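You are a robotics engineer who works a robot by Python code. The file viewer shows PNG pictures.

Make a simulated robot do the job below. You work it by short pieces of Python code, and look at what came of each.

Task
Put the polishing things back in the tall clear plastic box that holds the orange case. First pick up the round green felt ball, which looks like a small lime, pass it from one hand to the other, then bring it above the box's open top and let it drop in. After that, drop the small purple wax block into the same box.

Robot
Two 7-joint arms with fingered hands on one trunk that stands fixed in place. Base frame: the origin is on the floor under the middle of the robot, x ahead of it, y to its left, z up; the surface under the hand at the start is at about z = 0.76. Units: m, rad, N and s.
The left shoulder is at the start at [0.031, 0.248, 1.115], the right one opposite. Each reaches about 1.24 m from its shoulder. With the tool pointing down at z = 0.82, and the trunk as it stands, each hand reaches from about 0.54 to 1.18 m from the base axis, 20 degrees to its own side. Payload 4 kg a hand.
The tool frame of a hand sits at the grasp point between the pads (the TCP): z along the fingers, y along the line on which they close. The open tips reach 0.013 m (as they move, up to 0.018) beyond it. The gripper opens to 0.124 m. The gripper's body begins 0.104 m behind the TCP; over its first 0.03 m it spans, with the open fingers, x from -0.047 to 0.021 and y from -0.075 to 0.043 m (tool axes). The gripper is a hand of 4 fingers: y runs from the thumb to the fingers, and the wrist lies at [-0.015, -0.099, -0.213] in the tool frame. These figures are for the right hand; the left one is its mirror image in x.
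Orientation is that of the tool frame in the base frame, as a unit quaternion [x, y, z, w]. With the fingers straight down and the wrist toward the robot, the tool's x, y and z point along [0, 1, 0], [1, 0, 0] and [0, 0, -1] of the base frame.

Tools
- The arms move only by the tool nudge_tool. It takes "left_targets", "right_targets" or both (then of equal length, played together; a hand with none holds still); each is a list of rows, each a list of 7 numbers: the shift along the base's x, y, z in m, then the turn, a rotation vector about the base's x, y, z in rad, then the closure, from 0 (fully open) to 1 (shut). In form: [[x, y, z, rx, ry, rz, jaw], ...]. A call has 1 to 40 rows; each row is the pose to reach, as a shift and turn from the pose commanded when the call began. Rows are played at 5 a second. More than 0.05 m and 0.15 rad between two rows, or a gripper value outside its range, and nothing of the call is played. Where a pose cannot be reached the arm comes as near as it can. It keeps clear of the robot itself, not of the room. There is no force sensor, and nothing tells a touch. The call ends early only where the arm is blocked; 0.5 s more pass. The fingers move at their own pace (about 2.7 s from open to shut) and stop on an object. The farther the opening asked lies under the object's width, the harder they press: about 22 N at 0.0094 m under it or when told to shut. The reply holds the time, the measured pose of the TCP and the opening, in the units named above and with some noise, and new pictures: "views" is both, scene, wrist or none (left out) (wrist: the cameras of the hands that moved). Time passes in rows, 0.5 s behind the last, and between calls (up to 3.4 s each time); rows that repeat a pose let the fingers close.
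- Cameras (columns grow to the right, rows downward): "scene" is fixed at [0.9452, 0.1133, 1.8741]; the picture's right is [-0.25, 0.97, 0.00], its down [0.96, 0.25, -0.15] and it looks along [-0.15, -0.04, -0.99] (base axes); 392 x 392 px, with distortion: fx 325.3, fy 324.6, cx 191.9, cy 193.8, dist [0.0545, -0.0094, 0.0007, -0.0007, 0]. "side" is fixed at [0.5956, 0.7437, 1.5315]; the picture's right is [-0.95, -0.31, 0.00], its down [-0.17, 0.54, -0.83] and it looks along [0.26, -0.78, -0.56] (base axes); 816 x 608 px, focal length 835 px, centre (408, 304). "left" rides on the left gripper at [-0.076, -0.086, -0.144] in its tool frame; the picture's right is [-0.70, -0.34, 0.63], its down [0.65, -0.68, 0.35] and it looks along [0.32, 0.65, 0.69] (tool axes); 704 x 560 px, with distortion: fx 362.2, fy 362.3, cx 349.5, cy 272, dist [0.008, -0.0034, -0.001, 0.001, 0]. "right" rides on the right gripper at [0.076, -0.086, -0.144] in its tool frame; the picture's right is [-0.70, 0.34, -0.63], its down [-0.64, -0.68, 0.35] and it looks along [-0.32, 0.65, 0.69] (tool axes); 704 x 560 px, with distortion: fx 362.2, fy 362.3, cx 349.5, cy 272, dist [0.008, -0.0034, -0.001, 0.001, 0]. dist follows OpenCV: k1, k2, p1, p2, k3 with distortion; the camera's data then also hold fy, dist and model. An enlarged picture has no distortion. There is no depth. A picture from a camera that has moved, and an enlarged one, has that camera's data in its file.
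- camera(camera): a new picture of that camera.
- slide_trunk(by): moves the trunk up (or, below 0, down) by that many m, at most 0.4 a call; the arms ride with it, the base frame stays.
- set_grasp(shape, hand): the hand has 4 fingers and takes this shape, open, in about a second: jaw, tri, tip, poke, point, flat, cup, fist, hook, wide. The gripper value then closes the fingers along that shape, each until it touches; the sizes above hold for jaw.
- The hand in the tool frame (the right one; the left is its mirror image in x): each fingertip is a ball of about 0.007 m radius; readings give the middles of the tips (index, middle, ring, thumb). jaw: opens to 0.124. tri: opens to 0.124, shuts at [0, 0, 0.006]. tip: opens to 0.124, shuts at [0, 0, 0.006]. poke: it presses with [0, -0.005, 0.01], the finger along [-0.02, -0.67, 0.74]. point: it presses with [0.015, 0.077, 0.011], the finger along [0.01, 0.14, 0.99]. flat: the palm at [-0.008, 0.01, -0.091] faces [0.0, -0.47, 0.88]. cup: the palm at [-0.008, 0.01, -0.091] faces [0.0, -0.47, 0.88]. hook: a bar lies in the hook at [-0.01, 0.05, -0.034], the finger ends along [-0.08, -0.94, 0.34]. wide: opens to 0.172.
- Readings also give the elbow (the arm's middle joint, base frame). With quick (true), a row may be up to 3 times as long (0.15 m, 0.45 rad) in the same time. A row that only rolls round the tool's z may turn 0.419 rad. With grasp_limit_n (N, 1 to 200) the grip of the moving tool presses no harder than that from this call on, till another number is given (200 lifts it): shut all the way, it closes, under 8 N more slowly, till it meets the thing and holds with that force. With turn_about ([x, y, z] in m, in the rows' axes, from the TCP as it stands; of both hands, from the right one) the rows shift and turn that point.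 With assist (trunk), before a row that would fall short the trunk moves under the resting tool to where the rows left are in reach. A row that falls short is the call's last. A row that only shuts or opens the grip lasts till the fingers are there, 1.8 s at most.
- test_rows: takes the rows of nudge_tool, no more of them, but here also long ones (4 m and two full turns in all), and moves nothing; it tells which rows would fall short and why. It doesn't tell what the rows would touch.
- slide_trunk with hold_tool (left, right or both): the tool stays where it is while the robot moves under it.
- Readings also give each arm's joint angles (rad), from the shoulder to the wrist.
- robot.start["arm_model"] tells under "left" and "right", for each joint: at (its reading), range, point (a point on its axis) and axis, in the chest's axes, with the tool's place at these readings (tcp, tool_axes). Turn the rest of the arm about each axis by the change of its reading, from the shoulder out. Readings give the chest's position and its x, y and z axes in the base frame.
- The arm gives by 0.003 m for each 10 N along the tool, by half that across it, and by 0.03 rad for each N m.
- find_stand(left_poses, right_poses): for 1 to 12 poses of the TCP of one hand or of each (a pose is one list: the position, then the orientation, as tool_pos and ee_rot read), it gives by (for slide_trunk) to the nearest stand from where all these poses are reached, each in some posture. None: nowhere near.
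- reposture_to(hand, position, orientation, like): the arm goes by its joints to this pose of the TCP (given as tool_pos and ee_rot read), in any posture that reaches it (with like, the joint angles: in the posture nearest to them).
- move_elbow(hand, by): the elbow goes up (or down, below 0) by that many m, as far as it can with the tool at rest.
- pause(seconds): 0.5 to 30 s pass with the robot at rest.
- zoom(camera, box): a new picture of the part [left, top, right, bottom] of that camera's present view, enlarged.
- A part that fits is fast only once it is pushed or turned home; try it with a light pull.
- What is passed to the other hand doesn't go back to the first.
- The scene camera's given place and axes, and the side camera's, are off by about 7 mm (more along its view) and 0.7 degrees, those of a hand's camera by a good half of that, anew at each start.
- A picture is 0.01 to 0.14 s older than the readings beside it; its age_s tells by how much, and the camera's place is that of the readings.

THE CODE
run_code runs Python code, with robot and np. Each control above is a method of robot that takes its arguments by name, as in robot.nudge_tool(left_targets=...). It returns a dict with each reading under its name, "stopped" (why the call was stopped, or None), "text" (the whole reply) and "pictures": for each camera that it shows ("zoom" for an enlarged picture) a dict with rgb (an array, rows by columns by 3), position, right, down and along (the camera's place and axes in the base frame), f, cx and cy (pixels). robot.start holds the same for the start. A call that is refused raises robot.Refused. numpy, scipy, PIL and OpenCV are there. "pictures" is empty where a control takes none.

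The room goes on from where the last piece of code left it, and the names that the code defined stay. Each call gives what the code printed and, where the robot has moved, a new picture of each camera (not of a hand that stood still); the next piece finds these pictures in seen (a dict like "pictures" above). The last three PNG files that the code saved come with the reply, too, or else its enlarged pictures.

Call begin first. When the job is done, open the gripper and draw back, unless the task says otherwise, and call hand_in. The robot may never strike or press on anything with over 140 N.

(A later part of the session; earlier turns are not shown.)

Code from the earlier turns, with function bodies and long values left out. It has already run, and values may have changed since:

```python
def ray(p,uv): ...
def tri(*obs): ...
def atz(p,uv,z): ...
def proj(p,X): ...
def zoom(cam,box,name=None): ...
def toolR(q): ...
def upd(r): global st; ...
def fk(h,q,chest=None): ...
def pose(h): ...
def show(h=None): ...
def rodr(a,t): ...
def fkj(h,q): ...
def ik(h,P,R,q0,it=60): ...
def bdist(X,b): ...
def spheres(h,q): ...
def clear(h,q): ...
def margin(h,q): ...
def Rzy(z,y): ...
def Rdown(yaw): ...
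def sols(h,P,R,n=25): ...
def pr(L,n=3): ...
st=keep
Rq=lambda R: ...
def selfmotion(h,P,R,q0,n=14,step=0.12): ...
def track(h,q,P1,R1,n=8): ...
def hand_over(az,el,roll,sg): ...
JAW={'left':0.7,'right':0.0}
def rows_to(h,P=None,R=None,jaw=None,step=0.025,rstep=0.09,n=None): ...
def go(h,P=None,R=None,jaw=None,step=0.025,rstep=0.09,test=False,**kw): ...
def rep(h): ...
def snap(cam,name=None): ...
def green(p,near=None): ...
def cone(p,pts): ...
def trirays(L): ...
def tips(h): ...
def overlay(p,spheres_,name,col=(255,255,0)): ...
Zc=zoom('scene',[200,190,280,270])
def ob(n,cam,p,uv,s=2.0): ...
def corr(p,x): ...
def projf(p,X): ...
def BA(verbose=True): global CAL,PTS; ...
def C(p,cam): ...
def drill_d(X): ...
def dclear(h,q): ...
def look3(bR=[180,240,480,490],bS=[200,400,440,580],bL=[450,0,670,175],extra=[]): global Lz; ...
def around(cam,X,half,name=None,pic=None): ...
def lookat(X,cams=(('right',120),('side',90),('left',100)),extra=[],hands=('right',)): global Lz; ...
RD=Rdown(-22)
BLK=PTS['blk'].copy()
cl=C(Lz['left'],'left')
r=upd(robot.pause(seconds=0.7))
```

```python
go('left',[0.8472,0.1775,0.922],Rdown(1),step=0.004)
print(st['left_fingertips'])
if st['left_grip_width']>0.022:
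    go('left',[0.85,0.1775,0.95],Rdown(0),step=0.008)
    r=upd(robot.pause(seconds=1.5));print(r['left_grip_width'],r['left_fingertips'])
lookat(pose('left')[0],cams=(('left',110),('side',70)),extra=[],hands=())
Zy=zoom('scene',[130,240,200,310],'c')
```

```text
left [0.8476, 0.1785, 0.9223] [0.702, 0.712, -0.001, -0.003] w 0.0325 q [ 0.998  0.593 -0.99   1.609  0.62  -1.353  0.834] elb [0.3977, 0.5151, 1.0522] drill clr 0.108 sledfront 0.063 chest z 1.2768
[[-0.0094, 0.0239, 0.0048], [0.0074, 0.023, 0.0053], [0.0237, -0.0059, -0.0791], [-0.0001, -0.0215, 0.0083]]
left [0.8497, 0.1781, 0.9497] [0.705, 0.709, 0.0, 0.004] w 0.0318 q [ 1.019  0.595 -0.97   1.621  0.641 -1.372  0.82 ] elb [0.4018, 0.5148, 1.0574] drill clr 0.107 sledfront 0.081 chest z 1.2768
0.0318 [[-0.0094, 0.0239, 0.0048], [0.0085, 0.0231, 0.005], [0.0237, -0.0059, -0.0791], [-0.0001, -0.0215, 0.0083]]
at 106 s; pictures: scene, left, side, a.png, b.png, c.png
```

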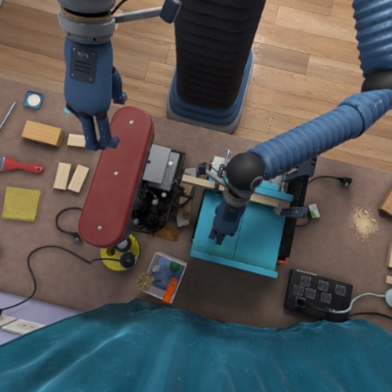

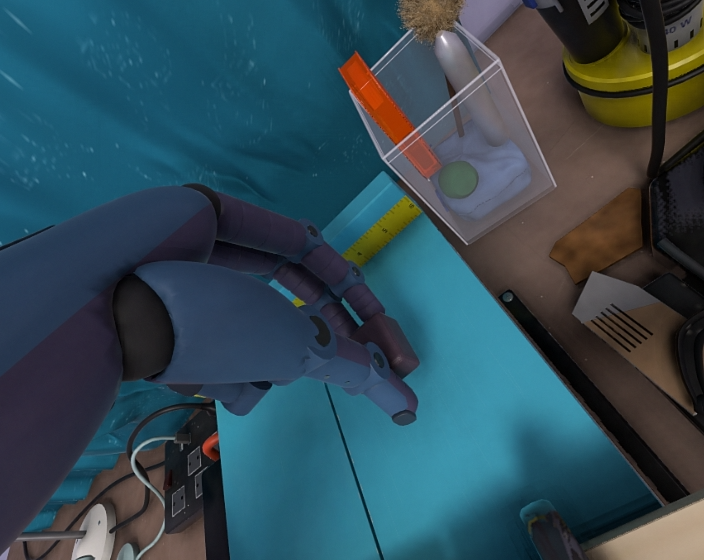

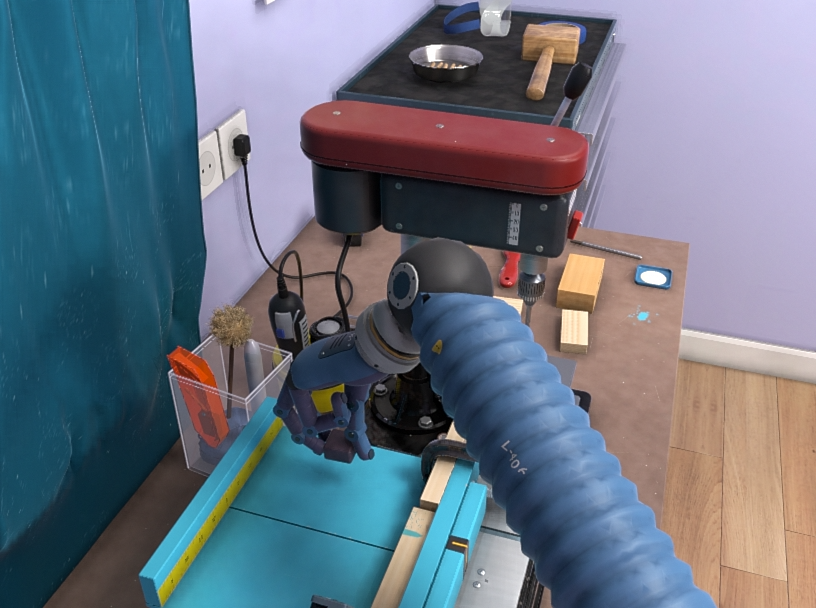

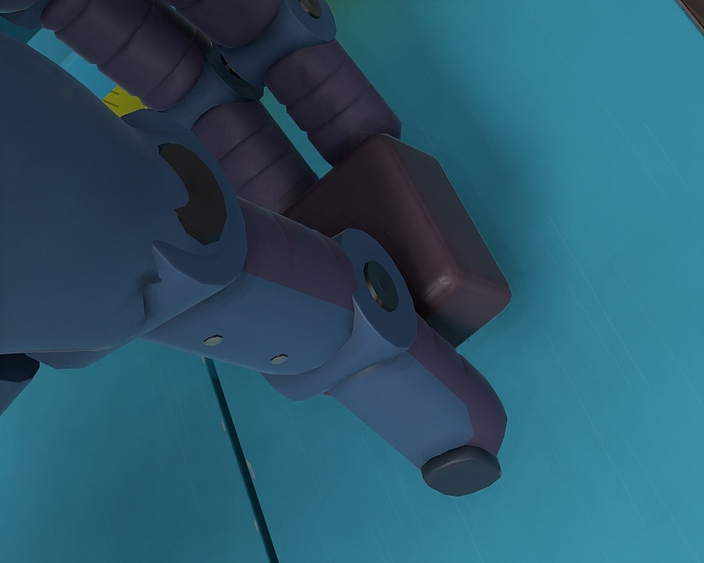

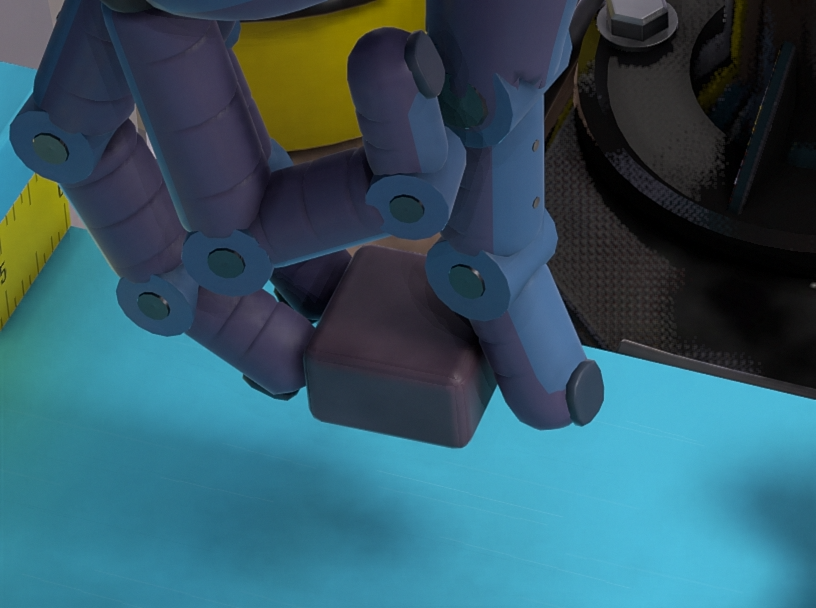

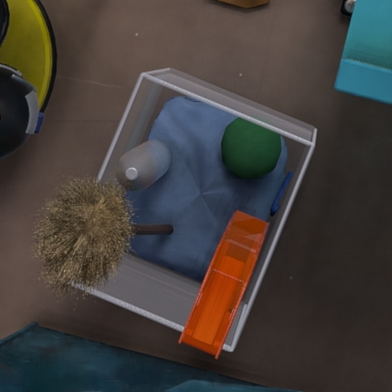

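```python
go('left',[0.86,0.178,1.0],Rdown(-8),step=0.015)
if st['left_grip_width']>0.025:
    go('left',[0.96,0.125,1.005],RD,step=0.018,rstep=0.05)
    go('left',[1.018,0.073,0.995],RD,step=0.015)
    go('left',[1.018,0.072,0.956],RD,step=0.008)
lookat(np.array([1.02,0.07,0.92]),cams=(('left',170),('side',130),('right',90)),extra=[],hands=())
```

```text
left [0.86, 0.1786, 1.0] [0.755, 0.655, -0.001, -0.001] w 0.0317 q [ 1.091  0.604 -0.962  1.602  0.77  -1.358  0.651] elb [0.4153, 0.5166, 1.0911] drill clr 0.115 sledfront 0.104 chest z 1.2766
left [0.9607, 0.1231, 1.0046] [0.828, 0.561, 0.003, -0.001] w 0.0317 q [ 1.199  0.414 -0.979  1.23   0.908 -1.203  0.276] elb [0.4728, 0.43, 1.1171] drill clr 0.083 drill 0.085 chest z 1.2773
left [1.0185, 0.0738, 0.9938] [0.828, 0.561, -0.002, 0.003] w 0.0317 q [ 1.257  0.25  -0.981  0.949  0.904 -1.126  0.185] elb [0.5037, 0.3478, 1.1357] drill clr 0.035 drill 0.038 chest z 1.2773
left [1.0172, 0.0712, 0.9561] [0.83, 0.558, -0.001, -0.002] w 0.0317 q [ 1.229  0.243 -1.002  0.927  0.901 -1.086  0.171] elb [0.5006, 0.3425, 1.1247] drill clr 0.042 drill 0.036 chest z 1.2782
at 113 s; pictures: scene, left, side, a.png, b.png, c.png
```

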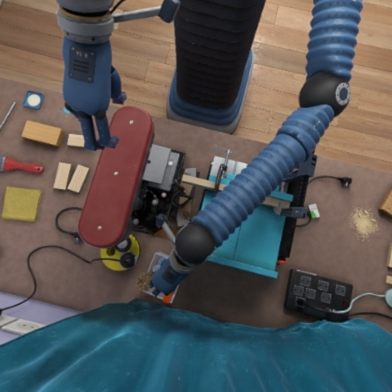

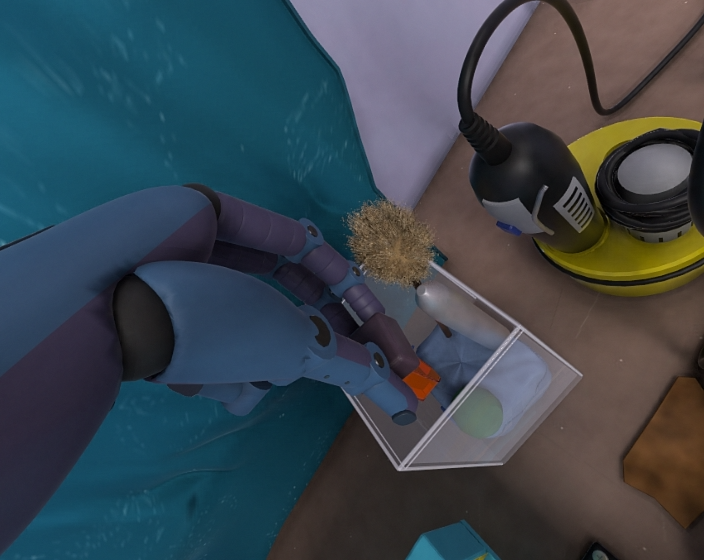

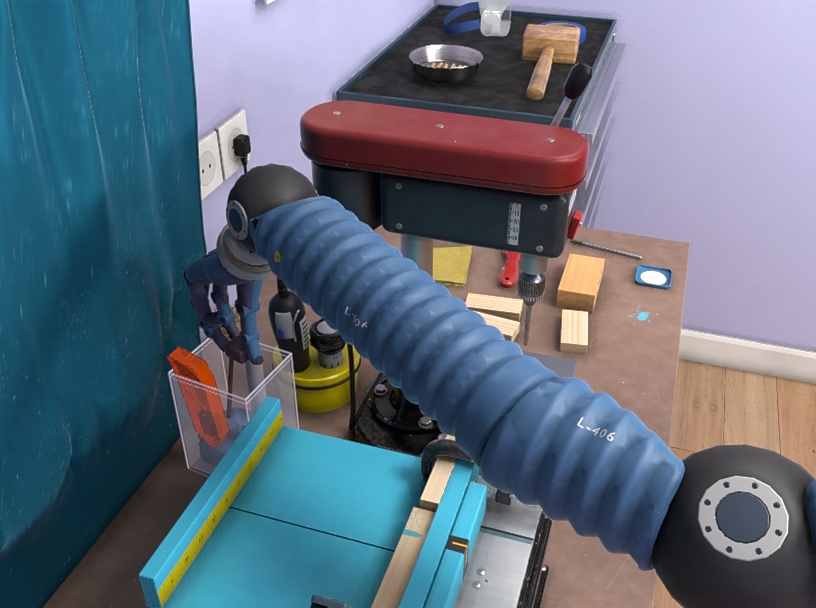

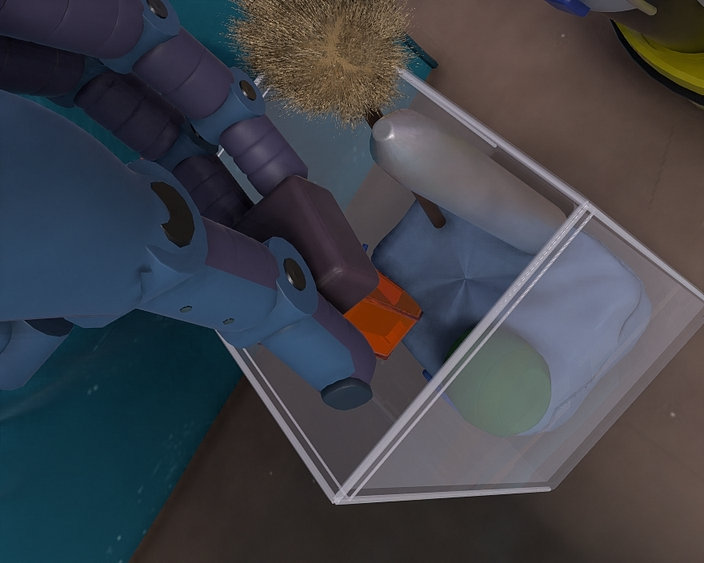

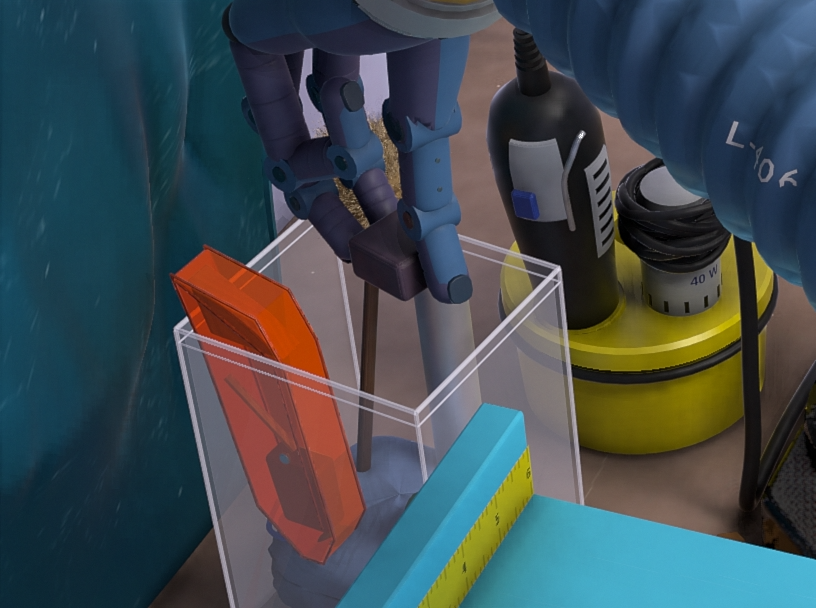

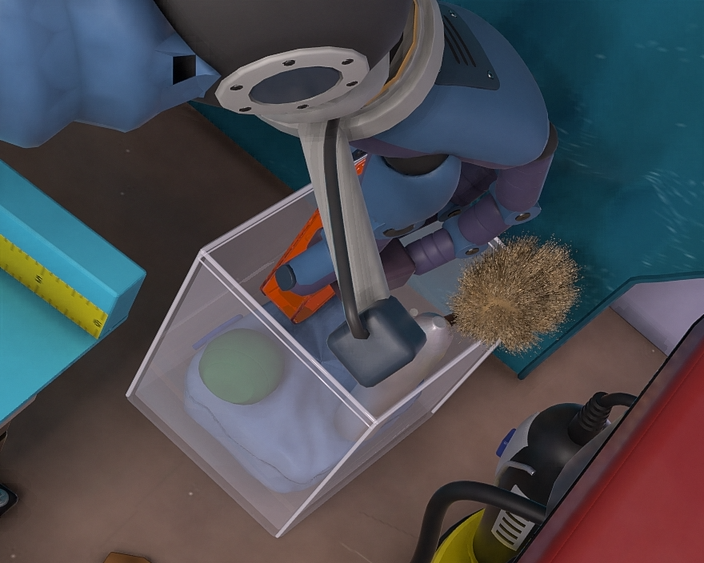

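```python
r=upd(robot.nudge_tool(left_targets=[[0,0,0,0,0,0,0.58]]*2));JAW['left']=0.58
print(r['left_grip_width'])
upd(robot.pause(seconds=1))
go('left',[1.005,0.09,1.03],RD,step=0.015)
Za_=around('left',[1.03,0.07,0.84],130,'a')
go('left',[0.88,0.26,1.14],Rdown(-12),step=0.03)
go('left',[0.70,0.40,1.18],Rdown(0),jaw=0.0,step=0.03)
go('right',jaw=0.0)
upd(robot.pause(seconds=2))
Zy2=zoom('scene',[130,240,200,310],'b')
Zx2=around('right',[1.04,0.065,0.88],70,'c')
show()
```

```text
0.0513
left [1.0041, 0.0912, 1.0316] [0.83, 0.558, 0.003, 0.002] w 0.0513 q [ 1.269  0.297 -0.965  1.037  0.913 -1.187  0.195] elb [0.5011, 0.3712, 1.1444] drill clr 0.052 drill 0.055 chest z 1.2781
left [0.8805, 0.2606, 1.14] [0.778, 0.628, -0.001, 0.0] w 0.0513 q [ 1.236  0.663 -0.871  1.525  0.963 -1.44   0.431] elb [0.4222, 0.544, 1.1599] drill clr 0.226 sledfront 0.166 chest z 1.2782
left [0.7017, 0.4007, 1.1801] [0.705, 0.709, -0.001, 0.001] w 0.1172 q [ 1.117  1.065 -0.74   1.96   1.07  -1.553  0.693] elb [0.267, 0.6909, 1.1823] drill clr 0.362 sledfront 0.286 chest z 1.2788
right [0.7603, -0.0589, 1.3495] [0.707, 0.707, 0.001, -0.001] w 0.1197 q [ 1.892  0.555 -1.429  1.676 -1.852  1.559 -2.039] elb [0.4468, -0.492, 1.4293] drill clr 0.177 knob 0.177 chest z 1.2788
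left [0.7017, 0.4011, 1.1804] [0.705, 0.709, -0.001, 0.0] w 0.1172 q [1.117, 1.065, -0.74, 1.96, 1.072, -1.553, 0.691] elb [0.267, 0.6909, 1.1823]
right [0.7602, -0.0589, 1.3495] [0.707, 0.707, 0.001, -0.001] w 0.1193 q [1.892, 0.555, -1.429, 1.676, -1.852, 1.559, -2.039] elb [0.4468, -0.492, 1.4293]
at 129 s; pictures: scene, right, left, side, a.png, b.png, c.png
```

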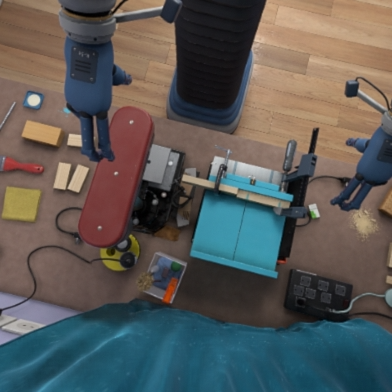

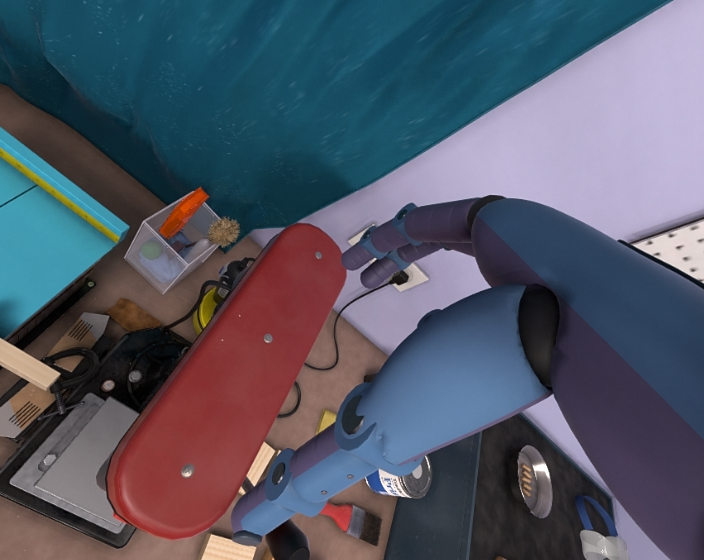

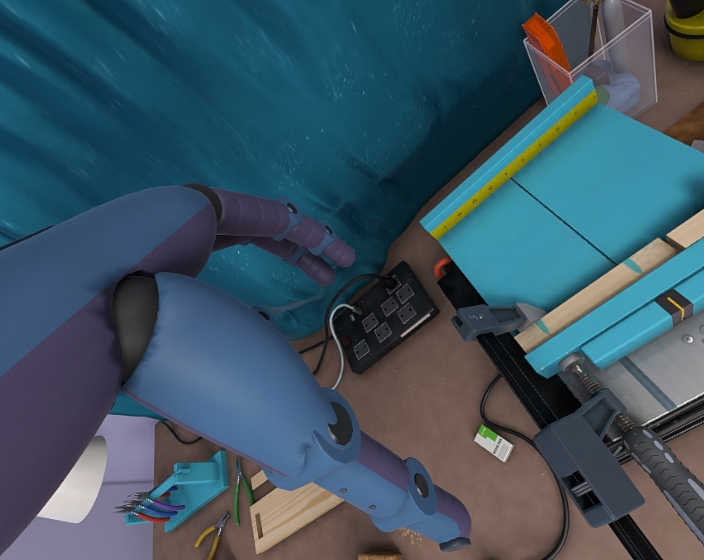

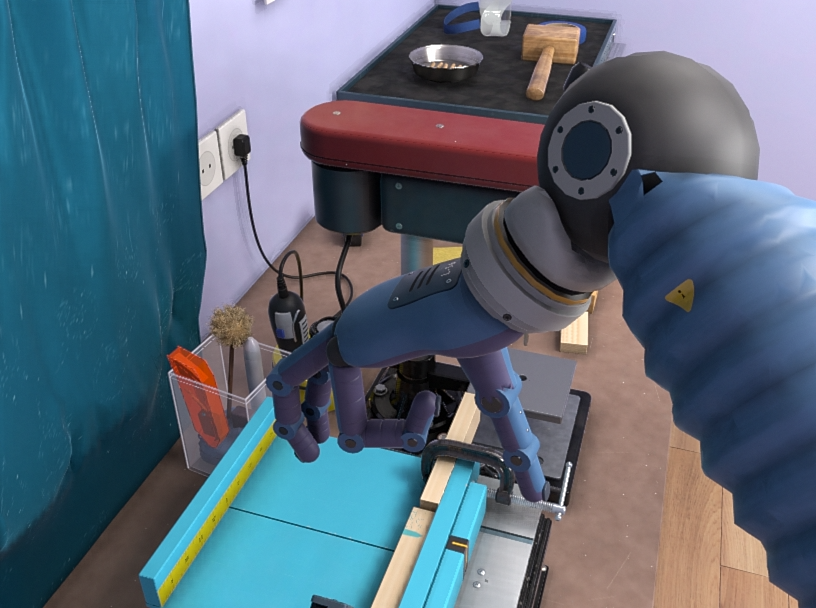

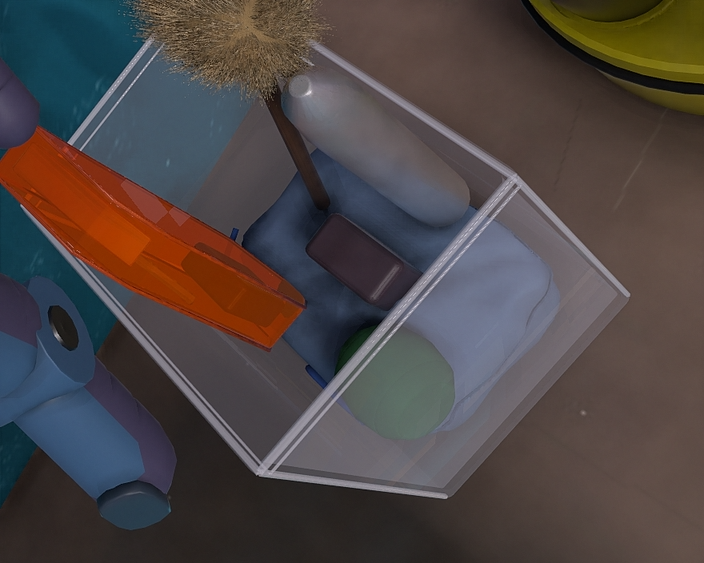

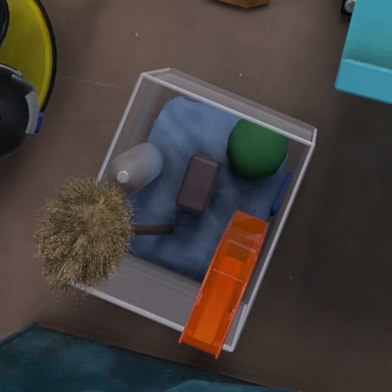

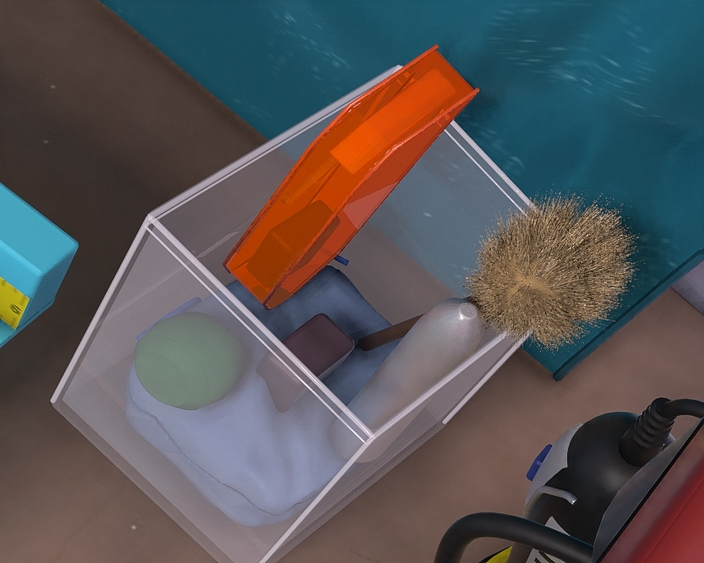

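Request:
hand_in()

```text
Handed in.
```

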